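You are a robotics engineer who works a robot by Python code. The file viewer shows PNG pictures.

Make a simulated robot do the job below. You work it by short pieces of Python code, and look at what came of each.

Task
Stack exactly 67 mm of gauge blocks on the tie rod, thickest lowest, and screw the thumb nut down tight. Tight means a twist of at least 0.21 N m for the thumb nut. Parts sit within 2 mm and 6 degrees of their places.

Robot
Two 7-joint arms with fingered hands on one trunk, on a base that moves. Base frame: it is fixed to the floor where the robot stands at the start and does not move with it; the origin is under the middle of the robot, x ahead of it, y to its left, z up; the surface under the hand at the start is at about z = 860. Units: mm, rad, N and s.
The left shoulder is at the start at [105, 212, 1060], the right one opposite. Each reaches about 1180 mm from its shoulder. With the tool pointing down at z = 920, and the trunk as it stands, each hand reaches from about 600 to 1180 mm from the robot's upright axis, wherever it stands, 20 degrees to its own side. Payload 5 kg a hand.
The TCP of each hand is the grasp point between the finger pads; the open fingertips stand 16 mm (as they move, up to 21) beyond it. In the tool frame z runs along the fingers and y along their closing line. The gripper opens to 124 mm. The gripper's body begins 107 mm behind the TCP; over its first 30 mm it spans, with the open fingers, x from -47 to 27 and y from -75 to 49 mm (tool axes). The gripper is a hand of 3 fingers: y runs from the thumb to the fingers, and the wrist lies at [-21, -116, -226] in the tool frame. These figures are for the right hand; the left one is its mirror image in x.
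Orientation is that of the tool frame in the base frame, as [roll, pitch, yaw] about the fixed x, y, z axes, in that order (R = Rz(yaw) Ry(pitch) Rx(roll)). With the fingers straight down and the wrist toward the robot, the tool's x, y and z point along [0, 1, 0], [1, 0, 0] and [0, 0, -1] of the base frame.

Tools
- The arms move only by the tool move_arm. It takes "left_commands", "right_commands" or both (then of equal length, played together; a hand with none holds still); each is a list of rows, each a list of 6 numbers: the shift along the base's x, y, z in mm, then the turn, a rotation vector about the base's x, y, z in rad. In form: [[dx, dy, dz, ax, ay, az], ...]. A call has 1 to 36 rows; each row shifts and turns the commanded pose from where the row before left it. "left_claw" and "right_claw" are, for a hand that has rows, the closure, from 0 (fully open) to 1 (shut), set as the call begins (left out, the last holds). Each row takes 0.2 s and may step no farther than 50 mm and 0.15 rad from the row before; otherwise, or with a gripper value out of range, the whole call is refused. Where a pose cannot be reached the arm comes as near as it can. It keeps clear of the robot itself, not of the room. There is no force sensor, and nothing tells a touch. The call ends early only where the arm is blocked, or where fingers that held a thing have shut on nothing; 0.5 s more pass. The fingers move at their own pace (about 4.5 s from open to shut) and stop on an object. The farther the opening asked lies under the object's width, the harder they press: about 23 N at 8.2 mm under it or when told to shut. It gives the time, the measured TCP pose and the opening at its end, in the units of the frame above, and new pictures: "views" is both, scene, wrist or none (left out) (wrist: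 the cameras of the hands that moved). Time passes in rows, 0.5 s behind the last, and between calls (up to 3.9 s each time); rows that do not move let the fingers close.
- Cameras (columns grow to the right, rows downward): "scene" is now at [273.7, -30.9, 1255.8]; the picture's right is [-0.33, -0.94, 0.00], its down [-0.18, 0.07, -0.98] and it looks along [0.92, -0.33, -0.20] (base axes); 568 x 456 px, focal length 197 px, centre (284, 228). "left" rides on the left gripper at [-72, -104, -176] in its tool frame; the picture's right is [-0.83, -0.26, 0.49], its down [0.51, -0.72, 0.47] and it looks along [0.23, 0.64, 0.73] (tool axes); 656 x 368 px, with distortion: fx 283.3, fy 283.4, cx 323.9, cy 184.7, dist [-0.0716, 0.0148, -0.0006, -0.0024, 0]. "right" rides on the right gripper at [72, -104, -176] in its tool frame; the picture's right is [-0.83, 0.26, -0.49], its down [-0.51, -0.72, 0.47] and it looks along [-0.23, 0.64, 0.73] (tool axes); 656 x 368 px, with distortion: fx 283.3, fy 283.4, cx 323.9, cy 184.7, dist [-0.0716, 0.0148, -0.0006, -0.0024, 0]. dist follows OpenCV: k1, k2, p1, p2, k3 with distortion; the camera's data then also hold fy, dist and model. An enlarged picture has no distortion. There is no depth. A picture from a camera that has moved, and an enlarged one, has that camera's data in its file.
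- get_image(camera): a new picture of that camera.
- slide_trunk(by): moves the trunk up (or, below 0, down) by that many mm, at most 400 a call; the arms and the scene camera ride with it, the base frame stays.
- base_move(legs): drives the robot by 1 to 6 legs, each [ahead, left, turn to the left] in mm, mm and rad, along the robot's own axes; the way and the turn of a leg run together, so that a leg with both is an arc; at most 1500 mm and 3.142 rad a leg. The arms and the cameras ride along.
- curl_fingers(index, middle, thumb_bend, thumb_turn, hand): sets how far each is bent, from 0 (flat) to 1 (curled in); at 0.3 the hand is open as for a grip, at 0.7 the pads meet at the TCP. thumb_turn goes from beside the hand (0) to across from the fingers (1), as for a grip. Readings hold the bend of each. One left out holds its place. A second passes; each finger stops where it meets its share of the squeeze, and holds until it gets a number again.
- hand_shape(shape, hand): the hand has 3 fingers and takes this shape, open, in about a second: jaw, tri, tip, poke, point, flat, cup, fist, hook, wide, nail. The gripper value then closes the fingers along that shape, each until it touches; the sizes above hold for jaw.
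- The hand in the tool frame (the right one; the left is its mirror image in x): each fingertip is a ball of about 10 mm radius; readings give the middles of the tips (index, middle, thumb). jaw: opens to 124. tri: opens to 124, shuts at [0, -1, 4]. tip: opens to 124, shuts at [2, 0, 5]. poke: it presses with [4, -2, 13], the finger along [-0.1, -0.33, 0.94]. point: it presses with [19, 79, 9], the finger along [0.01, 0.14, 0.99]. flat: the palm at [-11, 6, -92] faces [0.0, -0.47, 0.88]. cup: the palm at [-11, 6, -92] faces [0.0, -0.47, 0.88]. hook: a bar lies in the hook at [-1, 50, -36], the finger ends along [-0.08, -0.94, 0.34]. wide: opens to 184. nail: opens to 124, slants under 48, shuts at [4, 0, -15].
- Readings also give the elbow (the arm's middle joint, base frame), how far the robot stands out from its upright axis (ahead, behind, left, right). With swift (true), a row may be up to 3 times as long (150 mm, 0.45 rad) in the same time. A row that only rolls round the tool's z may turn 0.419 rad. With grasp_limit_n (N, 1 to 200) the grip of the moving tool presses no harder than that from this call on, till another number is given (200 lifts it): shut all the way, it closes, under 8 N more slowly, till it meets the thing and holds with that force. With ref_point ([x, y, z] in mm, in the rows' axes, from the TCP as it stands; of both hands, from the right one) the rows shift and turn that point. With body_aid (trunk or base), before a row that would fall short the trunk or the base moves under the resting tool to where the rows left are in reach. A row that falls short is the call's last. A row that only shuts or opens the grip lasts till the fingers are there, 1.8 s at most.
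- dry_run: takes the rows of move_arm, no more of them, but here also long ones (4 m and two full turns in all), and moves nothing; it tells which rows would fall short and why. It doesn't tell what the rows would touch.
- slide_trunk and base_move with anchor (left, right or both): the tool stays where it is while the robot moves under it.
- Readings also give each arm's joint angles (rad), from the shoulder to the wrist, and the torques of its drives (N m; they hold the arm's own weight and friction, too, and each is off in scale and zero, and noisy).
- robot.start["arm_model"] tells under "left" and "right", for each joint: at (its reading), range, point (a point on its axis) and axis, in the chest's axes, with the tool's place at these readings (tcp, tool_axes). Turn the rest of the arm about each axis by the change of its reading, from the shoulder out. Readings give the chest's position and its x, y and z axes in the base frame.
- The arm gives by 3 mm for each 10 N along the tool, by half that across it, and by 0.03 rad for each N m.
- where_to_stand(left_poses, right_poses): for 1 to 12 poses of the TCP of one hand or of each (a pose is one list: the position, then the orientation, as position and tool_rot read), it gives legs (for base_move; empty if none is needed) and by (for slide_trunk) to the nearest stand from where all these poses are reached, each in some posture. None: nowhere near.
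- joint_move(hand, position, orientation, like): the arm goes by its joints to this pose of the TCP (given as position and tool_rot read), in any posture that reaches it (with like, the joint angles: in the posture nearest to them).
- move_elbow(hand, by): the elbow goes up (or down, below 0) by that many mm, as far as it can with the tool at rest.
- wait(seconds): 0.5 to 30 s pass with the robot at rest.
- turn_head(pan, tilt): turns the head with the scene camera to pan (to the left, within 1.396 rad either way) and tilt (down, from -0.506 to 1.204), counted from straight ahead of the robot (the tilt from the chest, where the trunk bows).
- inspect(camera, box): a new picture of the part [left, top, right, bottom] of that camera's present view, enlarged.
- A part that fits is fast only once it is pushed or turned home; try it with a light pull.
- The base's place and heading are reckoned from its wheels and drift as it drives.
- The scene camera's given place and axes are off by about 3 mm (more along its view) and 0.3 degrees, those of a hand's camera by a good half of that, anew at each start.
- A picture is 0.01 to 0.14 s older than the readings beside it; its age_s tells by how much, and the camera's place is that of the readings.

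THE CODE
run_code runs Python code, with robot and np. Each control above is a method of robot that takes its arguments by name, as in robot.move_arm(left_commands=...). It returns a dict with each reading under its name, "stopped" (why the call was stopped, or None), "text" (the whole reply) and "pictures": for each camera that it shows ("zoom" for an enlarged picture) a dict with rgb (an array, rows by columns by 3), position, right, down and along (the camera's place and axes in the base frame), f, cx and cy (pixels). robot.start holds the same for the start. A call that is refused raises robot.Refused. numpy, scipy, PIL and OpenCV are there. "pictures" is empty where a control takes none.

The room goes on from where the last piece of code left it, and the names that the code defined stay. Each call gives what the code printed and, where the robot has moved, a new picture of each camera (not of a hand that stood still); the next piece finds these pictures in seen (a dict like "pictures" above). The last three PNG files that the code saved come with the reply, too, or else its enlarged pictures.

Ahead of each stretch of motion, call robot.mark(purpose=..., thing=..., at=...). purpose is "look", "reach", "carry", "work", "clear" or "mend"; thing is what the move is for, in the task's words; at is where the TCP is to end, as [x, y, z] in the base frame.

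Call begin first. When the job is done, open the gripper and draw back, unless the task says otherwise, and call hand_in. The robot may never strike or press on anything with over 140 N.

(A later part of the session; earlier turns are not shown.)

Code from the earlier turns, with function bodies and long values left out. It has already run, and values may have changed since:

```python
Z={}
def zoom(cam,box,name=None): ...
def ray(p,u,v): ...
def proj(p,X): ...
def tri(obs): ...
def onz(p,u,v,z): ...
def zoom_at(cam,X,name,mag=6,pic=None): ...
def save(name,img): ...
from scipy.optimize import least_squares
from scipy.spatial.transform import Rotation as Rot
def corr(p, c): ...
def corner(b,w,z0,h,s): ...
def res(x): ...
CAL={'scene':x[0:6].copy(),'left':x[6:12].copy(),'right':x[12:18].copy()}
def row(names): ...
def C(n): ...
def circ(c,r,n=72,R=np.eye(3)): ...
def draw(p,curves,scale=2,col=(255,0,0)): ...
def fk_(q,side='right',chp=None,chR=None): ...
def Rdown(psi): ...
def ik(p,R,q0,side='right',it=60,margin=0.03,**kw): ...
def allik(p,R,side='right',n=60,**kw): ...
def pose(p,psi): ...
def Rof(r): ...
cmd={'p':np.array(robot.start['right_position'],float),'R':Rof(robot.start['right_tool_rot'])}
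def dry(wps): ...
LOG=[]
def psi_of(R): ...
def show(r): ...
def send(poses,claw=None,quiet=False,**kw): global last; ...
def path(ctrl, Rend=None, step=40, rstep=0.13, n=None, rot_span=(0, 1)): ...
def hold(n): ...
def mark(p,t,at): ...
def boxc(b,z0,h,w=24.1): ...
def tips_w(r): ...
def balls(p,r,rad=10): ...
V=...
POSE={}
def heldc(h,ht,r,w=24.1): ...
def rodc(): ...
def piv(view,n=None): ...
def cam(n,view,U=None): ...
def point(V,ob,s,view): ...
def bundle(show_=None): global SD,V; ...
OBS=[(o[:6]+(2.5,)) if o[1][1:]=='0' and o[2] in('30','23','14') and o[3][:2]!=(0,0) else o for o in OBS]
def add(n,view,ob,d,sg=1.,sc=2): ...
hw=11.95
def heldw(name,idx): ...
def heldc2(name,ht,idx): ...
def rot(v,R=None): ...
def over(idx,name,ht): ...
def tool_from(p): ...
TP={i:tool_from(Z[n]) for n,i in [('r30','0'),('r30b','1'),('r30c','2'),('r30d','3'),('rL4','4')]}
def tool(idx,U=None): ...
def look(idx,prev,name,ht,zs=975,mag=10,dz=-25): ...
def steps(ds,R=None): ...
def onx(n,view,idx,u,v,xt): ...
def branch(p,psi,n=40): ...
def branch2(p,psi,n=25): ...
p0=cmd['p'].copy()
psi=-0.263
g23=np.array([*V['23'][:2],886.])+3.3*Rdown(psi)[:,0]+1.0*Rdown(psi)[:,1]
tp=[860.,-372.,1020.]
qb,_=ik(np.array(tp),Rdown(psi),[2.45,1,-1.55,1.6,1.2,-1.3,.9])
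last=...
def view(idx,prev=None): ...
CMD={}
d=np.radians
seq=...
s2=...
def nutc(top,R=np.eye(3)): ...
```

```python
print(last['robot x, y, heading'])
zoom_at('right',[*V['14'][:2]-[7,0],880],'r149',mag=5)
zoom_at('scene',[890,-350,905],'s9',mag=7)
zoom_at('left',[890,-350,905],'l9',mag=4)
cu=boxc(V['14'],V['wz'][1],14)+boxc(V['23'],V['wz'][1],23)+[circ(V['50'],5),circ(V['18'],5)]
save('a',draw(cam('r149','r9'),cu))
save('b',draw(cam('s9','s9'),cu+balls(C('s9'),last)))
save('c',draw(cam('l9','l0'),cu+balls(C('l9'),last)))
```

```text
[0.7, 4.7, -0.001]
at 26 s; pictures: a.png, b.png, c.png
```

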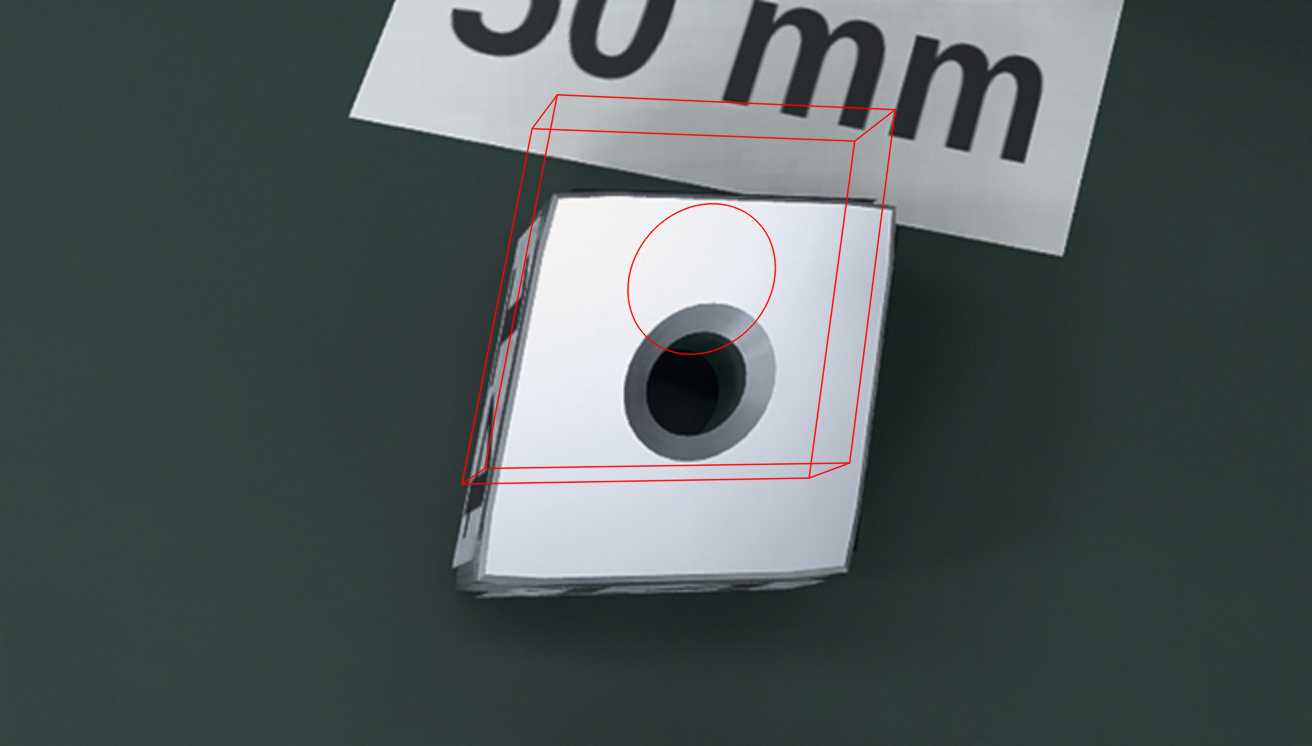

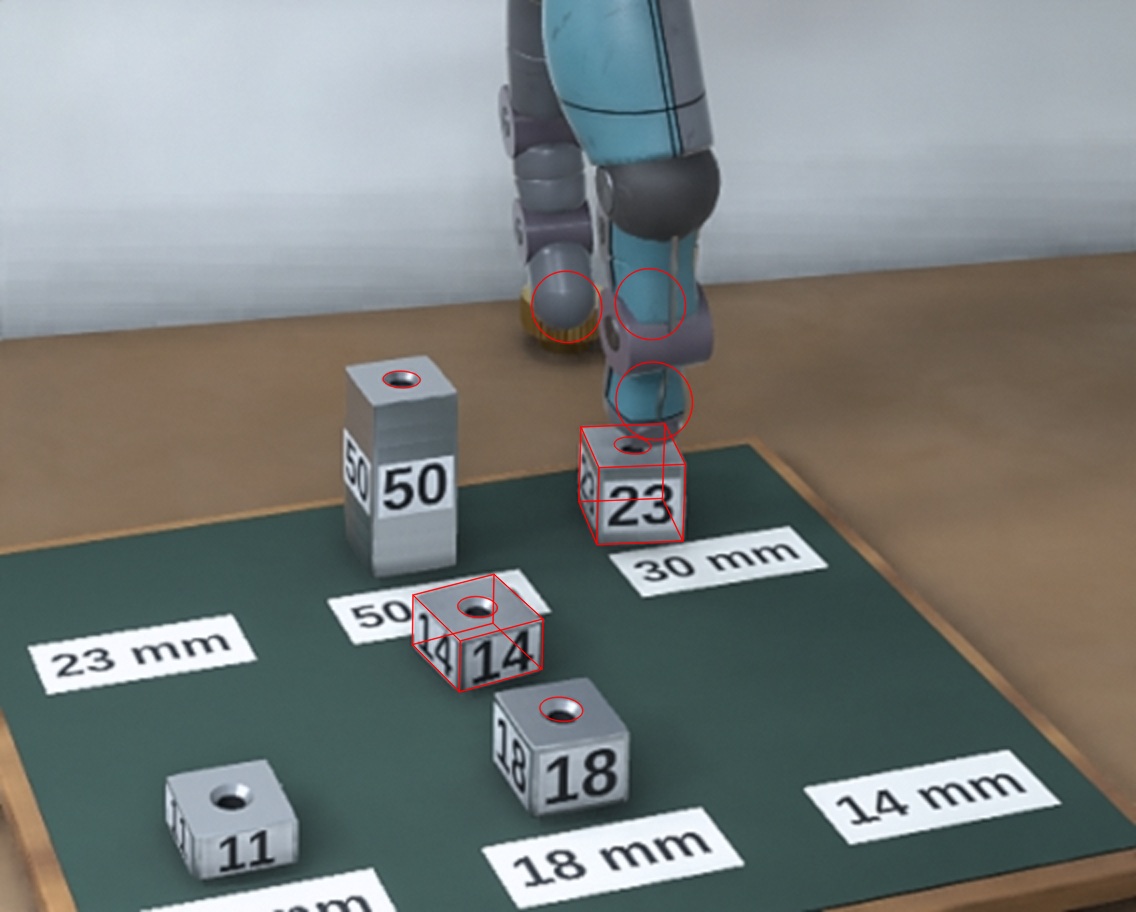

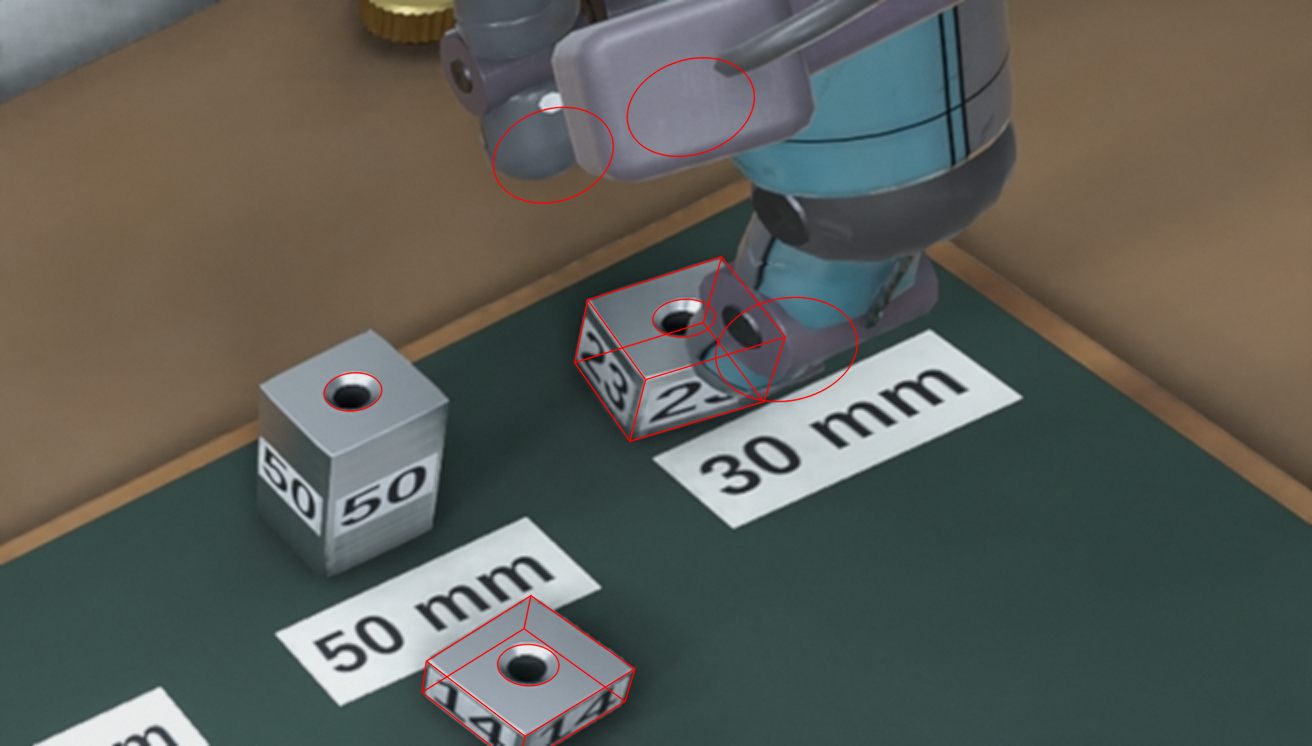

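```python
add('r239','r9','23',{(1,1,1):(654,243),(1,-1,1):(889,369),(-1,1,1):(561,504),(0,0,1):(733,432),(-1,1,0):(450,570)},1.2)
add('r149','r9','14',{(1,1,1):(553,194),(1,-1,1):(896,208),(-1,-1,1):(847,574),(-1,1,1):(479,579),(0,0,1):(700,382)},1.2)
add('r148','r8','14',{(1,1,1):(552,315),(1,-1,1):(834,338),(-1,-1,1):(790,615),(-1,1,1):(494,600),(0,0,1):(670,463)},1.2)
add('rnut8','r8','nut',{None:(671.5,449)})
add('rA','r7','plat',{(-1,1,0):(527,276),(-1,-1,0):(375,551),(1,-1,0):(655,682)})
add('rA','r7','tip',{0:(812,266)},1.5)
V['dqr']=np.zeros(7);V['dql']=np.zeros(7)
def jac(q,side,c):
    pc,Rc,pp,ax=fk_(q,side);return np.vstack([np.cross(ax,c-pp).T,ax.T])
def bundle(show_=None):
    global V,SD
    for o in OBS:
        if 'v'+o[1] not in V: V['v'+o[1]]=np.zeros(6)
    used={'v'+o[1] for o in OBS}|{'vr'+o[1][1:] for o in OBS if o[2][0]=='h'}
    ks=[k for k in V if k[0]!='v' or k in used];ix=np.cumsum([0]+[len(V[k]) for k in ks])
    un=lambda y:{k:y[ix[i]:ix[i+1]] for i,k in enumerate(ks)}
    JJ={k:jac(POSE[k[2:]]['right_joint angles'],'right',piv(k[1:])) for k in ks if k[:2]=='vr'}
    JJ['vl0']=jac(POSE['0']['left_joint angles'],'left',Z['l30']['position'])
    def f(y):
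        U=un(y);r=[];cache={}
        for n,view,ob,s,u,v,sg in OBS:
            if n not in cache: cache[n]=cam(n,view,U)
            r+=list((proj(cache[n],point(U,ob,s,view))-[u,v])/sg)
        r+=list(U['cs']/[2.5,2.5,4,.004,.004,.004])+list(U['cl']/[1.4,1.4,2,.0025,.0025,.0025])+list(U['cr']/[1.4,1.4,2,.0025,.0025,.0025])
        r+=list(U['dqr']/.005)+list(U['dql']/.005)
        for k in ks:
            if k[:2]=='vs': r+=list(U[k]/np.array([.15]*3+[.0004]*3))
            elif k[0]=='v': r+=list((U[k]-JJ[k]@U['dq'+k[1]])/np.array([1.2]*3+[.0015]*3))
            if k[0]=='h': r+=list(U[k][3:]/.05)
        return np.array(r)
    so=least_squares(f,np.concatenate([V[k] for k in ks]),x_scale='jac',max_nfev=5)
    V.update({k:v.copy() for k,v in un(so.x).items()});SD=un(np.sqrt(np.diag(np.linalg.pinv(so.jac.T@so.jac))))
    CAL.update(scene=V['cs'],left=V['cl'],right=V['cr'])
    print('rms',np.sqrt(np.mean(so.fun**2)),'prior chi2',np.sum(so.fun[2*len(OBS):]**2))
    for i,o in enumerate(OBS):
        if np.abs(so.fun[2*i:2*i+2]).max()>2.7:print('  big',o,so.fun[2*i:2*i+2])
    for k in (show_ or ks): print(k,V[k],SD[k], (JJ[k]@V['dq'+k[1]]) if k in JJ else '')
bundle()
p,R=tool('9');print('23 in tool',R.T@(np.array([*V['23'][:2],V['wz'][1]])-p),psi_of(R),R[:,2])
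```

```text
rms 0.6091521057214566 prior chi2 27.43837471555474
cs [-0.413  0.617  2.76  -0.004 -0.001  0.002] [1.372 1.593 1.496 0.002 0.002 0.002] 
cl [-0.324 -0.928 -1.056 -0.    -0.     0.001] [1.312 1.27  1.771 0.002 0.002 0.002] 
cr [-1.515 -1.778  2.345  0.003 -0.001  0.001] [0.944 0.917 1.273 0.002 0.002 0.002] 
wz [ 23.64  871.494] [0.086 1.883] 
30 [ 813.661 -409.992    0.1  ] [1.176 1.329 0.005] 
23 [ 905.725 -376.417   -0.263] [1.309 1.396 0.005] 
14 [ 856.999 -306.916    0.092] [1.23  1.296 0.004] 
rod [ 590.755 -350.439   -0.17    34.053  891.447  970.928] [1.036 1.132 0.003 0.113 1.73  1.635] 
nut [1032.18  -418.656  880.558] [1.648 1.602 2.077] 
18 [ 801.568 -302.76   890.284] [1.305 1.317 1.97 ] 
50 [ 913.151 -309.677  921.701] [1.585 1.436 2.045] 
11 [ 806.016 -222.296  882.699] [1.337 1.3   1.986] 
vs0 [ 0.022  0.002 -0.02   0.     0.     0.   ] [0.141 0.142 0.142 0.    0.    0.   ] 
vl0 [-0.941 -0.577  3.662  0.    -0.003 -0.001] [1.727 1.882 2.012 0.004 0.003 0.003] [-1.25  -0.34   2.945  0.    -0.003 -0.001]
vr0 [-2.208 -1.627  2.08   0.004 -0.    -0.002] [1.2   1.403 1.315 0.002 0.002 0.003] [-0.997 -0.394  1.339  0.003  0.    -0.003]
vr1 [ 1.53  -0.381  0.628  0.001  0.    -0.   ] [1.044 1.68  1.651 0.003 0.003 0.003] [-0.299 -0.334  2.521  0.001  0.001 -0.   ]
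h30 [-1.519  0.124 20.102  0.011  0.001  0.003] [0.849 0.748 1.557 0.005 0.005 0.005] 
vr3 [-1.696 -0.18   1.953  0.     0.003 -0.001] [0.889 1.291 1.4   0.002 0.003 0.003] [-0.463 -0.737  1.521  0.     0.002 -0.001]
vs3 [-0.023 -0.009  0.008 -0.     0.    -0.   ] [0.141 0.142 0.141 0.    0.    0.   ] 
vr4 [-2.318 -0.848  2.352  0.     0.003 -0.001] [0.888 1.295 1.407 0.002 0.003 0.003] [-0.439 -0.742  1.509  0.     0.002 -0.001]
vs4 [ 0.005  0.008  0.009 -0.    -0.     0.   ] [0.141 0.143 0.142 0.    0.    0.   ] 
vr7 [-0.861  0.031  1.68   0.001  0.002 -0.001] [0.888 1.355 1.626 0.002 0.003 0.003] [-0.589 -0.666  1.695  0.001  0.002 -0.001]
vr8 [ 2.204 -0.094  2.022  0.005 -0.004 -0.001] [0.992 1.367 1.659 0.004 0.003 0.003] [ 0.987 -0.155  1.849  0.005 -0.004 -0.001]
vr9 [ 2.178 -0.014  1.122  0.004 -0.005 -0.001] [1.117 1.433 1.676 0.004 0.003 0.003] [ 1.173 -0.304  1.931  0.004 -0.004 -0.001]
dqr [ 0.003  0.    -0.001 -0.002  0.002  0.005  0.001] [0.002 0.001 0.003 0.002 0.002 0.002 0.003] 
dql [ 0.004 -0.002  0.001 -0.002  0.001 -0.001 -0.001] [0.004 0.003 0.004 0.004 0.004 0.004 0.004] 
23 in tool [-4.393 -6.835 54.418] -0.25962371584391225 [ 0.007  0.002 -1.   ]
at 26 s; pictures: none, as the robot has not moved
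```

```python
dl=np.array([*V['23'][:2],V['wz'][1]])-R@[-1.7,0.1,17.5]-p;print(dl)
g=cmd['p']+dl
mark('reach','23 mm gauge block',g)
r=send(path([g+[0,0,26],g+[0,0,18],g],step=11),claw=0.66)
r=send(hold(1),claw=1.0,grasp_limit_n=15)
view('10','9')
zoom_at('right',[*V['23'][:2],885],'r2310',mag=5)
save('a',draw(cam('r2310','r10'),boxc(V['23'],V['wz'][1],23)))
```

```text
[ -7.127  -0.756 -36.972]
t 27.7 stop None pos [904.8, -375.3, 887.1] err [ 1.224 -0.93   0.072] roterr [-0.002 -0.002  0.003] psi -0.26
  open 43.6 bend [0.56, 0.57, 0.56, 1.0] tips [[9.2, 30.7, 5.3], [-15.7, 31.2, 4.2], [0.1, -31.8, 2.6]]
  q [2.253, 0.97, -1.508, 1.576, 1.08, -1.246, 0.929] tau [59.09, 0.34, 22.44, -2.03, -1.15, 0.6, 0.39] chest [89.3, -0.7, 1073.2]
t 29.6 stop None pos [904.8, -375.2, 887.3] err [ 1.224 -0.83   0.272] roterr [-0.002 -0.002  0.003] psi -0.26
  open 21.5 bend [0.65, 0.65, 0.63, 1.0] tips [[9.0, 17.7, 3.2], [-15.1, 18.4, 4.9], [0.1, -20.8, 2.2]]
  q [2.253, 0.97, -1.508, 1.576, 1.079, -1.246, 0.929] tau [59.69, 1.33, 22.29, -1.43, -1.42, 0.56, 0.44] chest [89.3, -0.6, 1073.2]
tool by cam [ 904.547 -374.434  888.165] minus cmd [ 0.971 -0.064  1.137]
at 30 s; pictures: scene, right, a.png
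```

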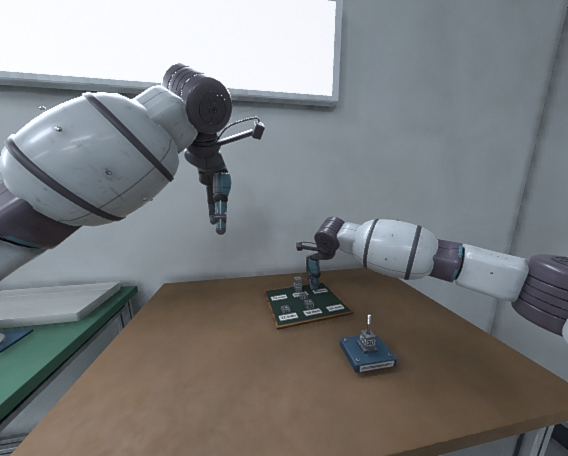

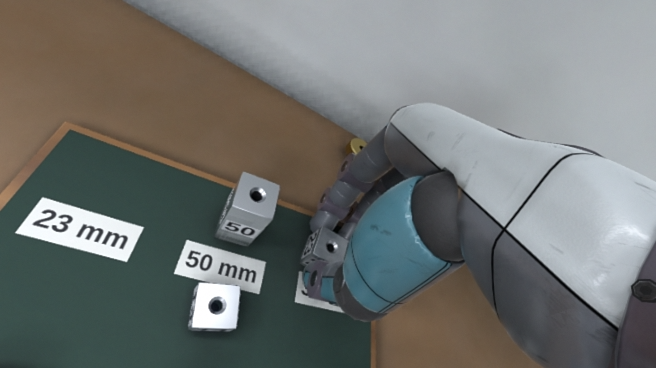

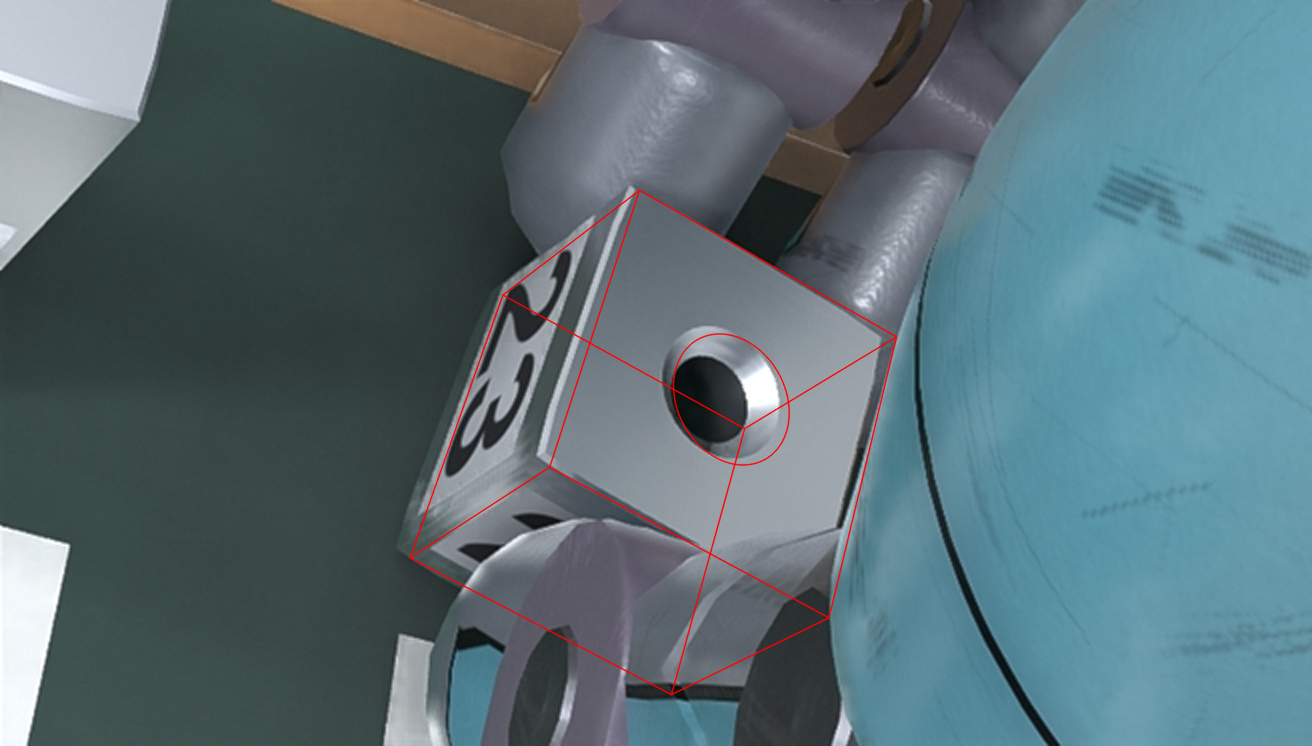

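```python
V['h23']=np.array([-.8,.3,17.5,0.005,0,0])
def pred_cmd(Xtrue,R,q0):
    q,ok=ik(np.array(Xtrue,float),R,q0);e=jac(q,'right',np.array(Xtrue,float))@V['dqr'];print('pred',ok,q,e)
    return Xtrue-e[:3],Rot.from_rotvec(-e[3:]).as_matrix()@R
PSI=np.pi/2+V['rod'][2]
Rt=Rdown(PSI)
gp,gR=pred_cmd(V['rod'][[0,1,5]]+[0,0,9]-Rt@V['h23'][:3],Rt,[2.4,1.4,-1.45,1.97,2.17,-1.37,-.78]);print(gp)
mark('carry','23 mm gauge block',gp-[0,0,58.5])
p0=cmd['p'].copy()
r=send(path([p0+[0,0,120],gp+[70,-15,45],gp],gR,step=32,rot_span=(.12,.97)))
look('11','4','h23',23,zs=980)
```

```text
pred True [ 2.423  1.388 -1.432  1.958  2.19  -1.402 -0.775] [ 1.211  0.123  1.625  0.005 -0.003 -0.005]
[ 588.705 -350.723  995.804]
t 33.7 stop None pos [589.2, -351.8, 997.9] err [ 0.495 -1.077  2.096] roterr [-0.002  0.     0.   ] psi 1.406
  open 20.4 bend [0.65, 0.65, 0.63, 1.0] tips [[7.9, 17.7, 4.9], [-15.1, 18.4, 4.9], [0.1, -20.8, 2.2]]
  q [2.276, 1.381, -1.267, 1.96, 2.168, -1.433, -0.756] tau [33.88, 0.0, 19.84, -4.08, 0.63, 0.56, 0.43] chest [88.9, 0.6, 1072.4]
tool by cam [ 588.676 -350.481  997.642] minus cmd [-0.028  0.242  1.838]
held [ 587.092 -351.251  982.488] [-0.007 -0.01  -1.   ] 1.404369196592853 to rod [  3.663   0.812 -11.56 ]
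at 34 s; pictures: scene, right, a.png, b.png
```

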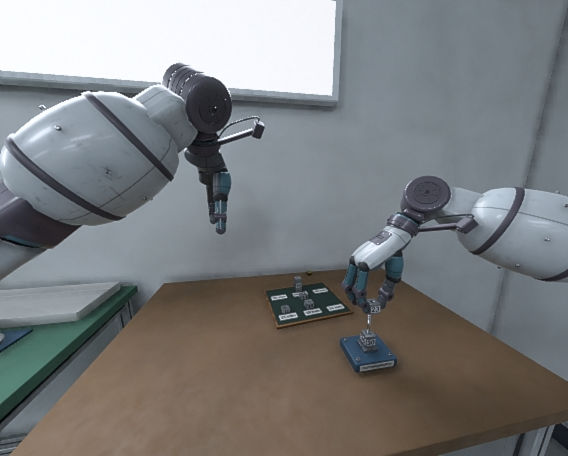

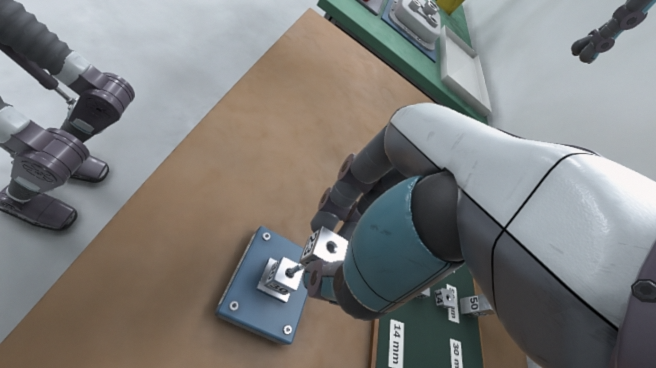

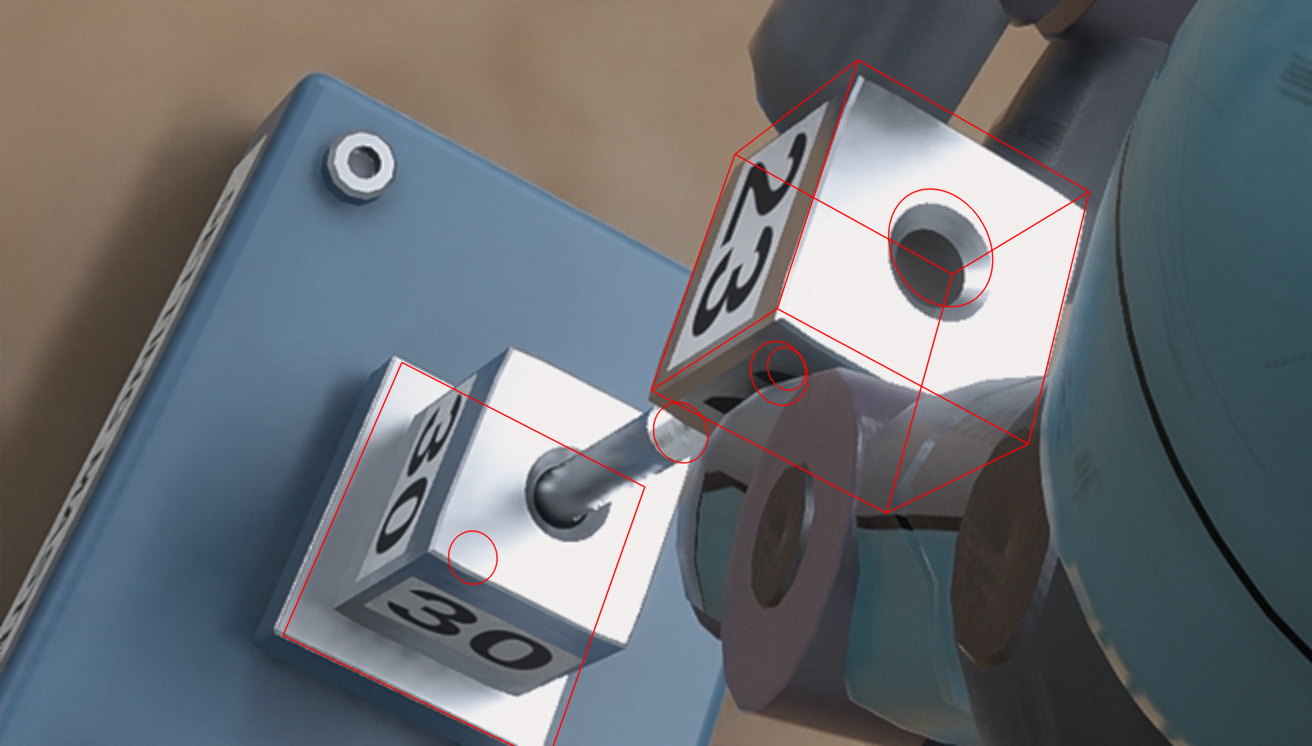

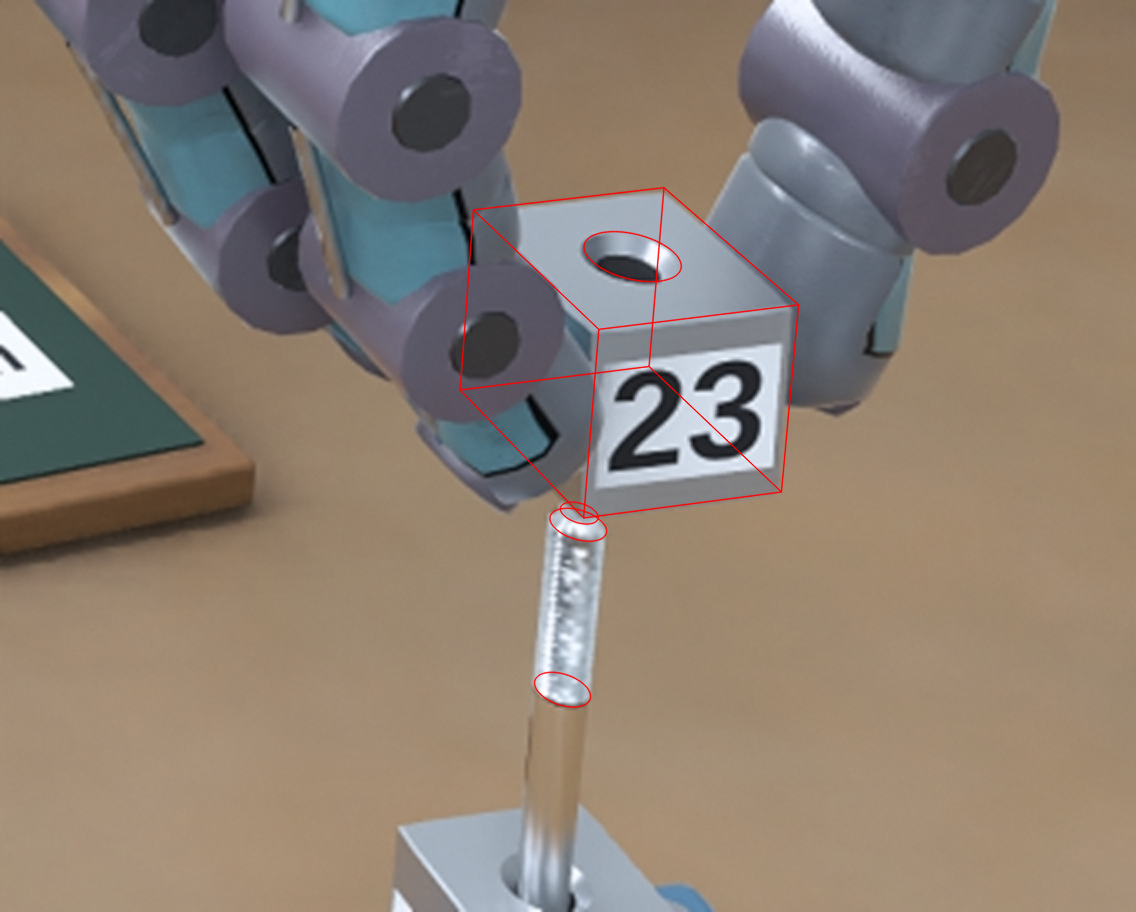

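```python
_point=point
STK={'p30':(0,30),'p23':(30,23),'p14':(53,14)}
def point(V,ob,s,view):
    if ob in STK: return corner(V[ob],V['wz'][0],V['rod'][4]+STK[ob][0],STK[ob][1],s)
    return _point(V,ob,s,view)
V['p30']=V['rod'][:3].copy()
add('rA','r7','p30',{(-1,1,1):(613,263),(-1,-1,1):(504,464),(1,-1,1):(711,561),(1,1,1):(806,360),(0,0,1):(661,409)},1.2)
add('sA','s7','p30',{(1,1,1):(463,417),(1,-1,1):(608,399),(-1,-1,1):(709,512),(-1,1,1):(558,534)},1.3)
add('sA','s7','plat',{(1,1,0):(400,571),(-1,1,0):(526,751),(-1,-1,0):(743,717)},1.3)
add('rL11','r11','h23',{(hw,hw,-23):(859,75),(hw,-hw,-23):(777,318),(0,0,-23):(940,261),(hw,-hw,0):(649,400),(-hw,hw,-23):(1089,208)})
add('rL11','r11','plat',{(-1,1,0):(394,356),(-1,-1,0):(274,632)})
add('rL11','r11','p30',{(-1,1,1):(511,348),(-1,-1,1):(427,551),(1,-1,1):(626,647),(0,0,1):(567,494)},1.2)
add('rL11','r11','tip',{23:(674,427)},1.5)
add('sL11','s11','h23',{(hw,-hw,-23):(797,307),(hw,hw,-23):(597,331),(-hw,-hw,-23):(664,192),(0,0,-23):(632,259),(hw,-hw,0):(781,492)},1.2)
add('sL11','s11','tip',{23:(562.5,690)})
bundle(['rod','p30','h23','vr11'])
over('11','h23',23)
```

```text
rms 0.5791600511084765 prior chi2 29.61485684384977
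rod [ 590.365 -349.816   -0.169   34.05   891.316  970.767] [0.969 0.991 0.003 0.1   1.657 1.577] 
p30 [ 590.308 -350.257   -0.165] [0.968 0.99  0.006] 
h23 [-0.341 -1.112 17.317  0.013  0.006  0.014] [0.774 0.69  1.584 0.007 0.007 0.006] 
vr11 [-0.99  -0.24   0.759  0.002 -0.001 -0.003] [0.918 1.058 1.386 0.003 0.003 0.003] [ 0.034  0.042  1.108  0.002 -0.001 -0.003]
held [ 587.793 -351.927  981.087] [-0.011 -0.015 -1.   ] 1.3891345769905574 to rod [  2.573   2.111 -10.321]
at 34 s; pictures: a.png, b.png
```

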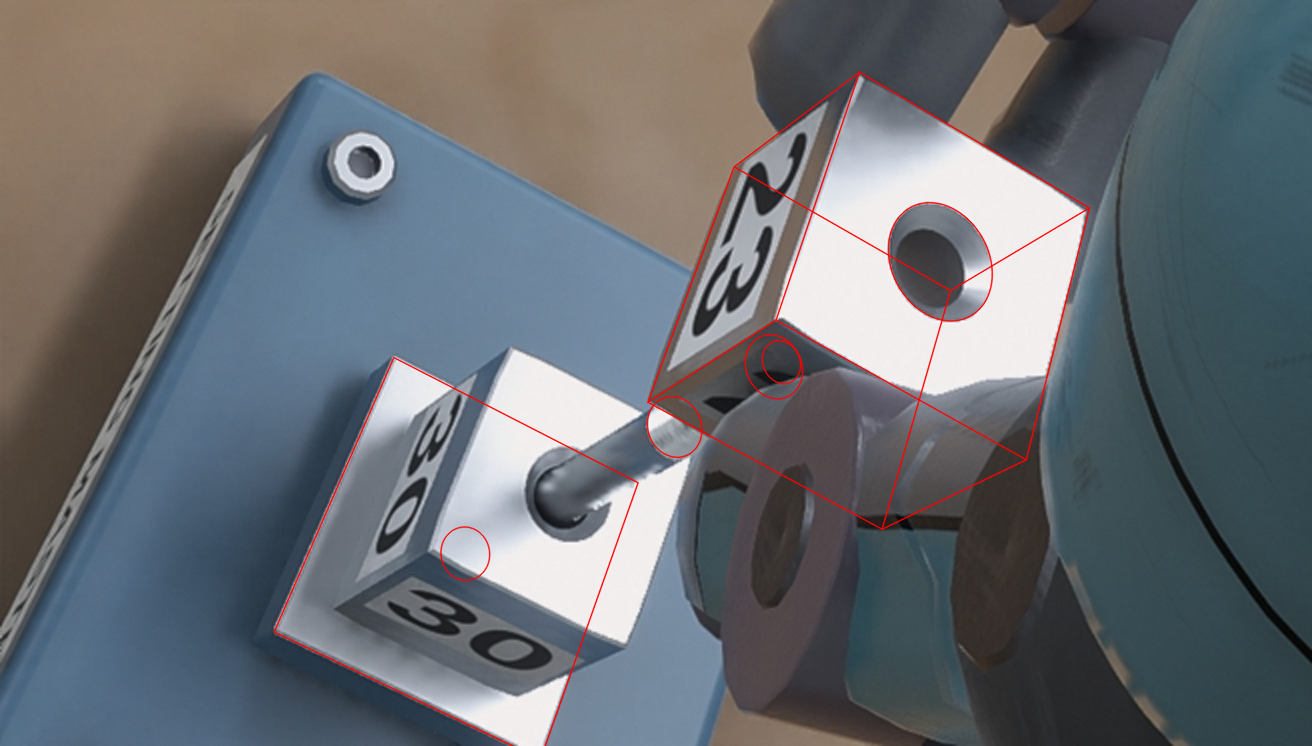

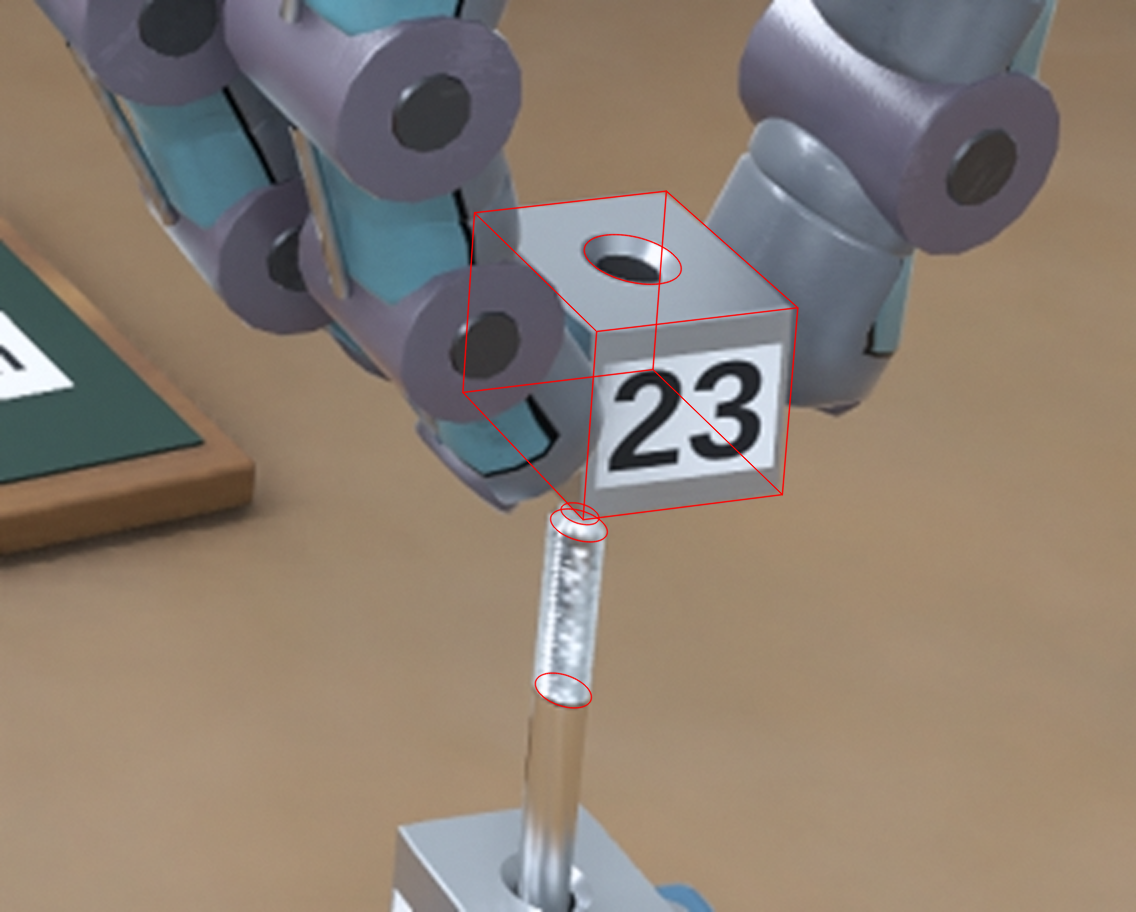

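```python
def align(name,idx,psi_t,gap,gain=.8):
    p,R=heldw(name,idx);tp,tR=tool(idx)
    w=np.cross(R[:,2],[0,0,-1])*gain+[0,0,psi_t-psi_of(R)]
    dR=Rot.from_rotvec(w).as_matrix()
    dp=V['rod'][[0,1,5]]+[0,0,gap]-(tp+dR@(p-tp))
    print('align',dp,w);return cmd['p']+dp,dR@cmd['R']
gp,gR=align('h23','11',PSI+.002,2)
ps=path([gp+[0,0,3],gp],gR,n=3)
ps+=[(gp-[0,0,a],gR) for a in (1.5,3.5,6,9)]
r=send(ps)
look('12','11','h23',23,zs=965)
```

```text
align [ 2.401  1.904 -8.309] [ 0.012 -0.009  0.014]
t 35.5 stop None pos [591.0, -349.2, 978.8] err [-0.106 -0.381  0.306] roterr [-0.001  0.002  0.001] psi 1.421
  open 20.5 bend [0.65, 0.65, 0.63, 1.0] tips [[8.7, 18.3, 4.5], [-16.0, 18.6, 5.2], [0.1, -20.8, 2.2]]
  q [2.241, 1.388, -1.272, 1.967, 2.164, -1.4, -0.794] tau [35.06, 1.46, 20.68, -3.16, 0.87, 0.58, 0.38] chest [88.7, 0.5, 1072.4]
tool by cam [ 592.505 -349.883  979.113] minus cmd [ 1.399 -1.064  0.619]
held [ 591.74  -351.145  962.548] [-0.005 -0.004 -1.   ] 1.4043864989210373 to rod [-1.375  1.33   8.219]
at 36 s; pictures: scene, right, a.png, b.png
```

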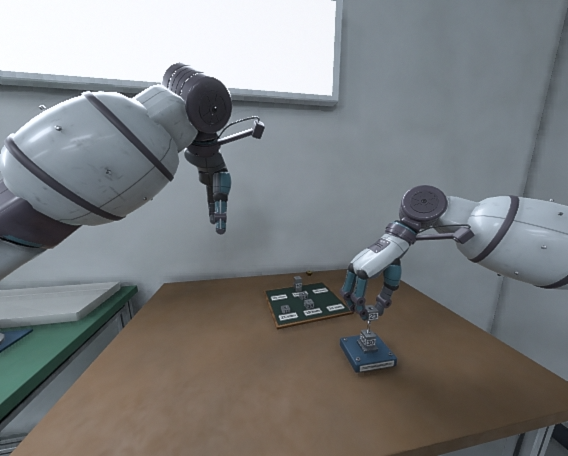

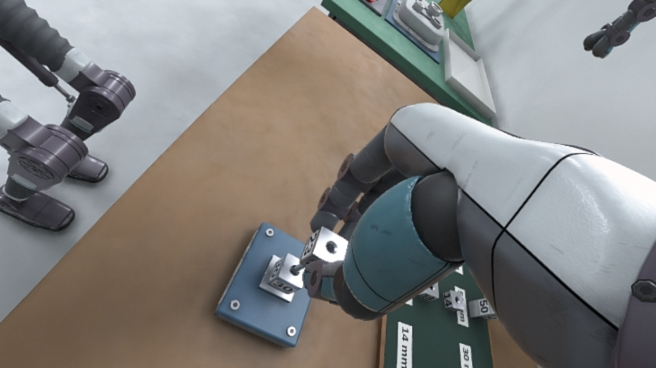

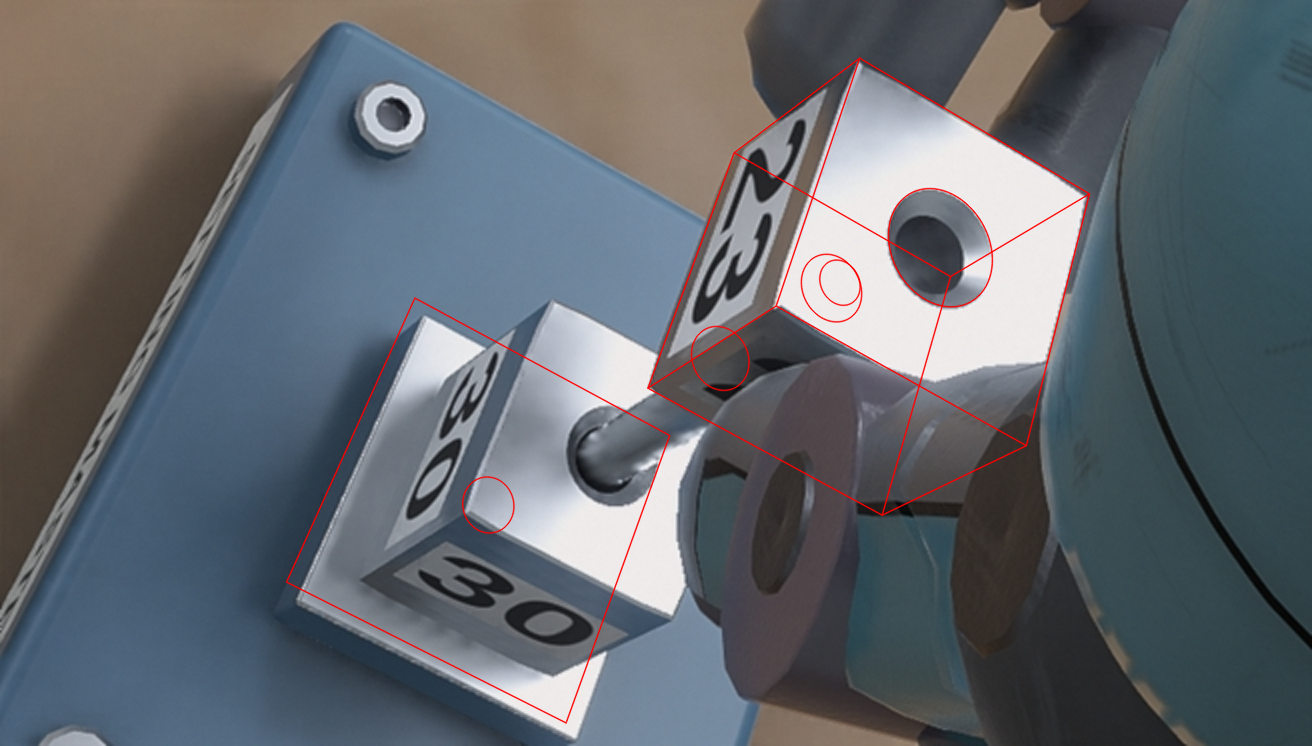

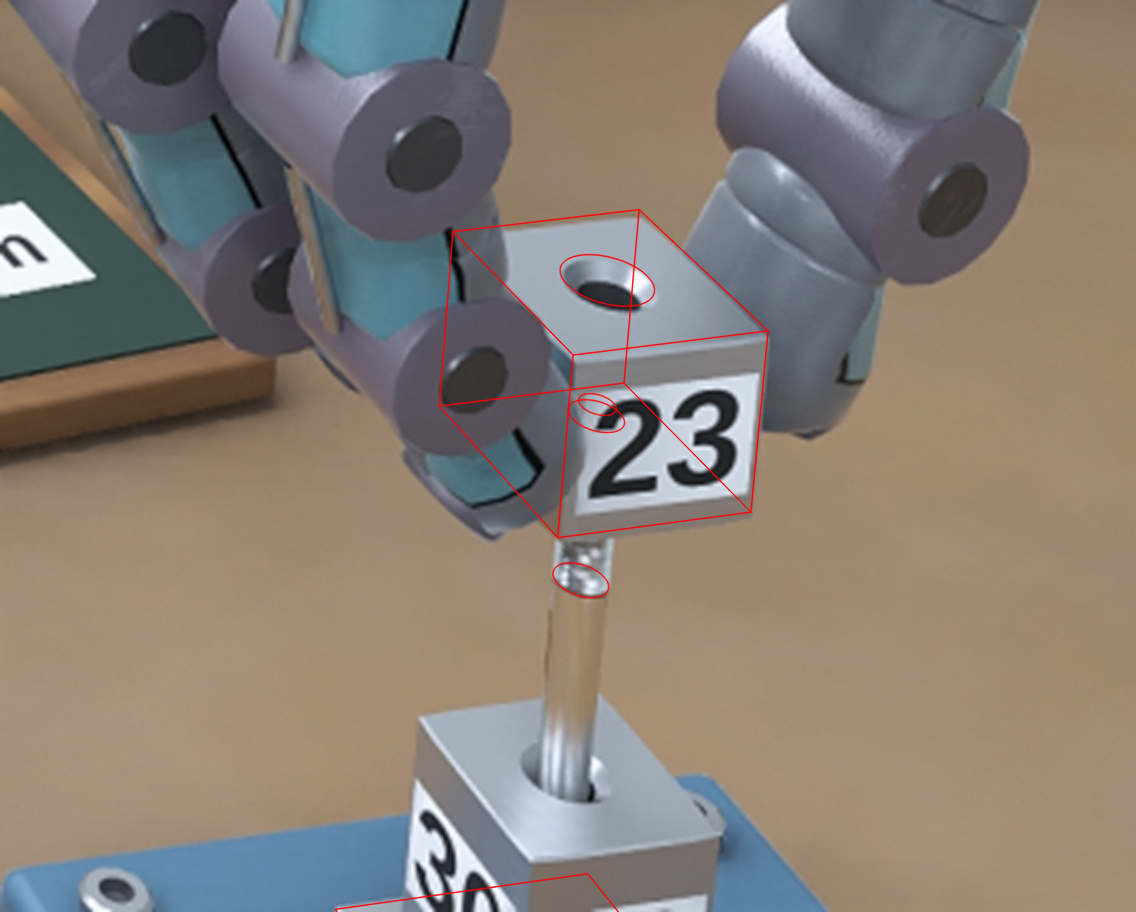

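```python
for nm,uv,xt in [('idx nail',(509,512),8.5),('thumb nail',(838,416),0)]: print(nm,onx('sL11','s11','11',*uv,xt))
for nm,uv,xt in [('idx nail',(485,531),8.5),('thumb nail',(815,445),0)]: print(nm,onx('s30d','s3','3',*uv,xt))
for nm,uv,xt in [('idx nail51',(503,540),8),('thumb nail51',(688,464),0)]: print(nm,onx('s30b','s1','1',*uv,xt))
INS23=(cmd['p'].copy(),cmd['R'].copy())
r=send(steps([[0,0,-d] for d in [5,9,11,9,5,1.8]]))
look('13','11','h23',23,zs=940,mag=8,dz=5)
```

```text
idx nail [ 8.5   18.044 17.737]
thumb nail [  0.    -28.573  17.121]
idx nail [ 8.5   18.214 18.418]
thumb nail [  0.    -28.197  18.211]
idx nail51 [ 8.    34.61  19.225]
thumb nail51 [  0.    -45.795  15.245]
t 37.0 stop None pos [589.4, -349.3, 938.2] err [-1.706 -0.481  0.506] roterr [-0.001  0.003 -0.   ] psi 1.42
  open 20.5 bend [0.65, 0.65, 0.63, 1.0] tips [[8.7, 18.3, 4.5], [-16.0, 18.6, 5.2], [0.1, -20.8, 2.2]]
  q [2.175, 1.408, -1.288, 1.991, 2.135, -1.337, -0.833] tau [34.98, 2.86, 20.6, -2.48, 1.09, 0.39, 0.4] chest [88.7, 0.5, 1072.4]
tool by cam [ 591.166 -349.982  938.489] minus cmd [ 0.06  -1.163  0.794]
held [ 590.404 -351.252  921.924] [-0.005 -0.005 -1.   ] 1.4030472327086119 to rod [-0.038  1.436 48.843]
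at 37 s; pictures: scene, right, a.png, b.png
```

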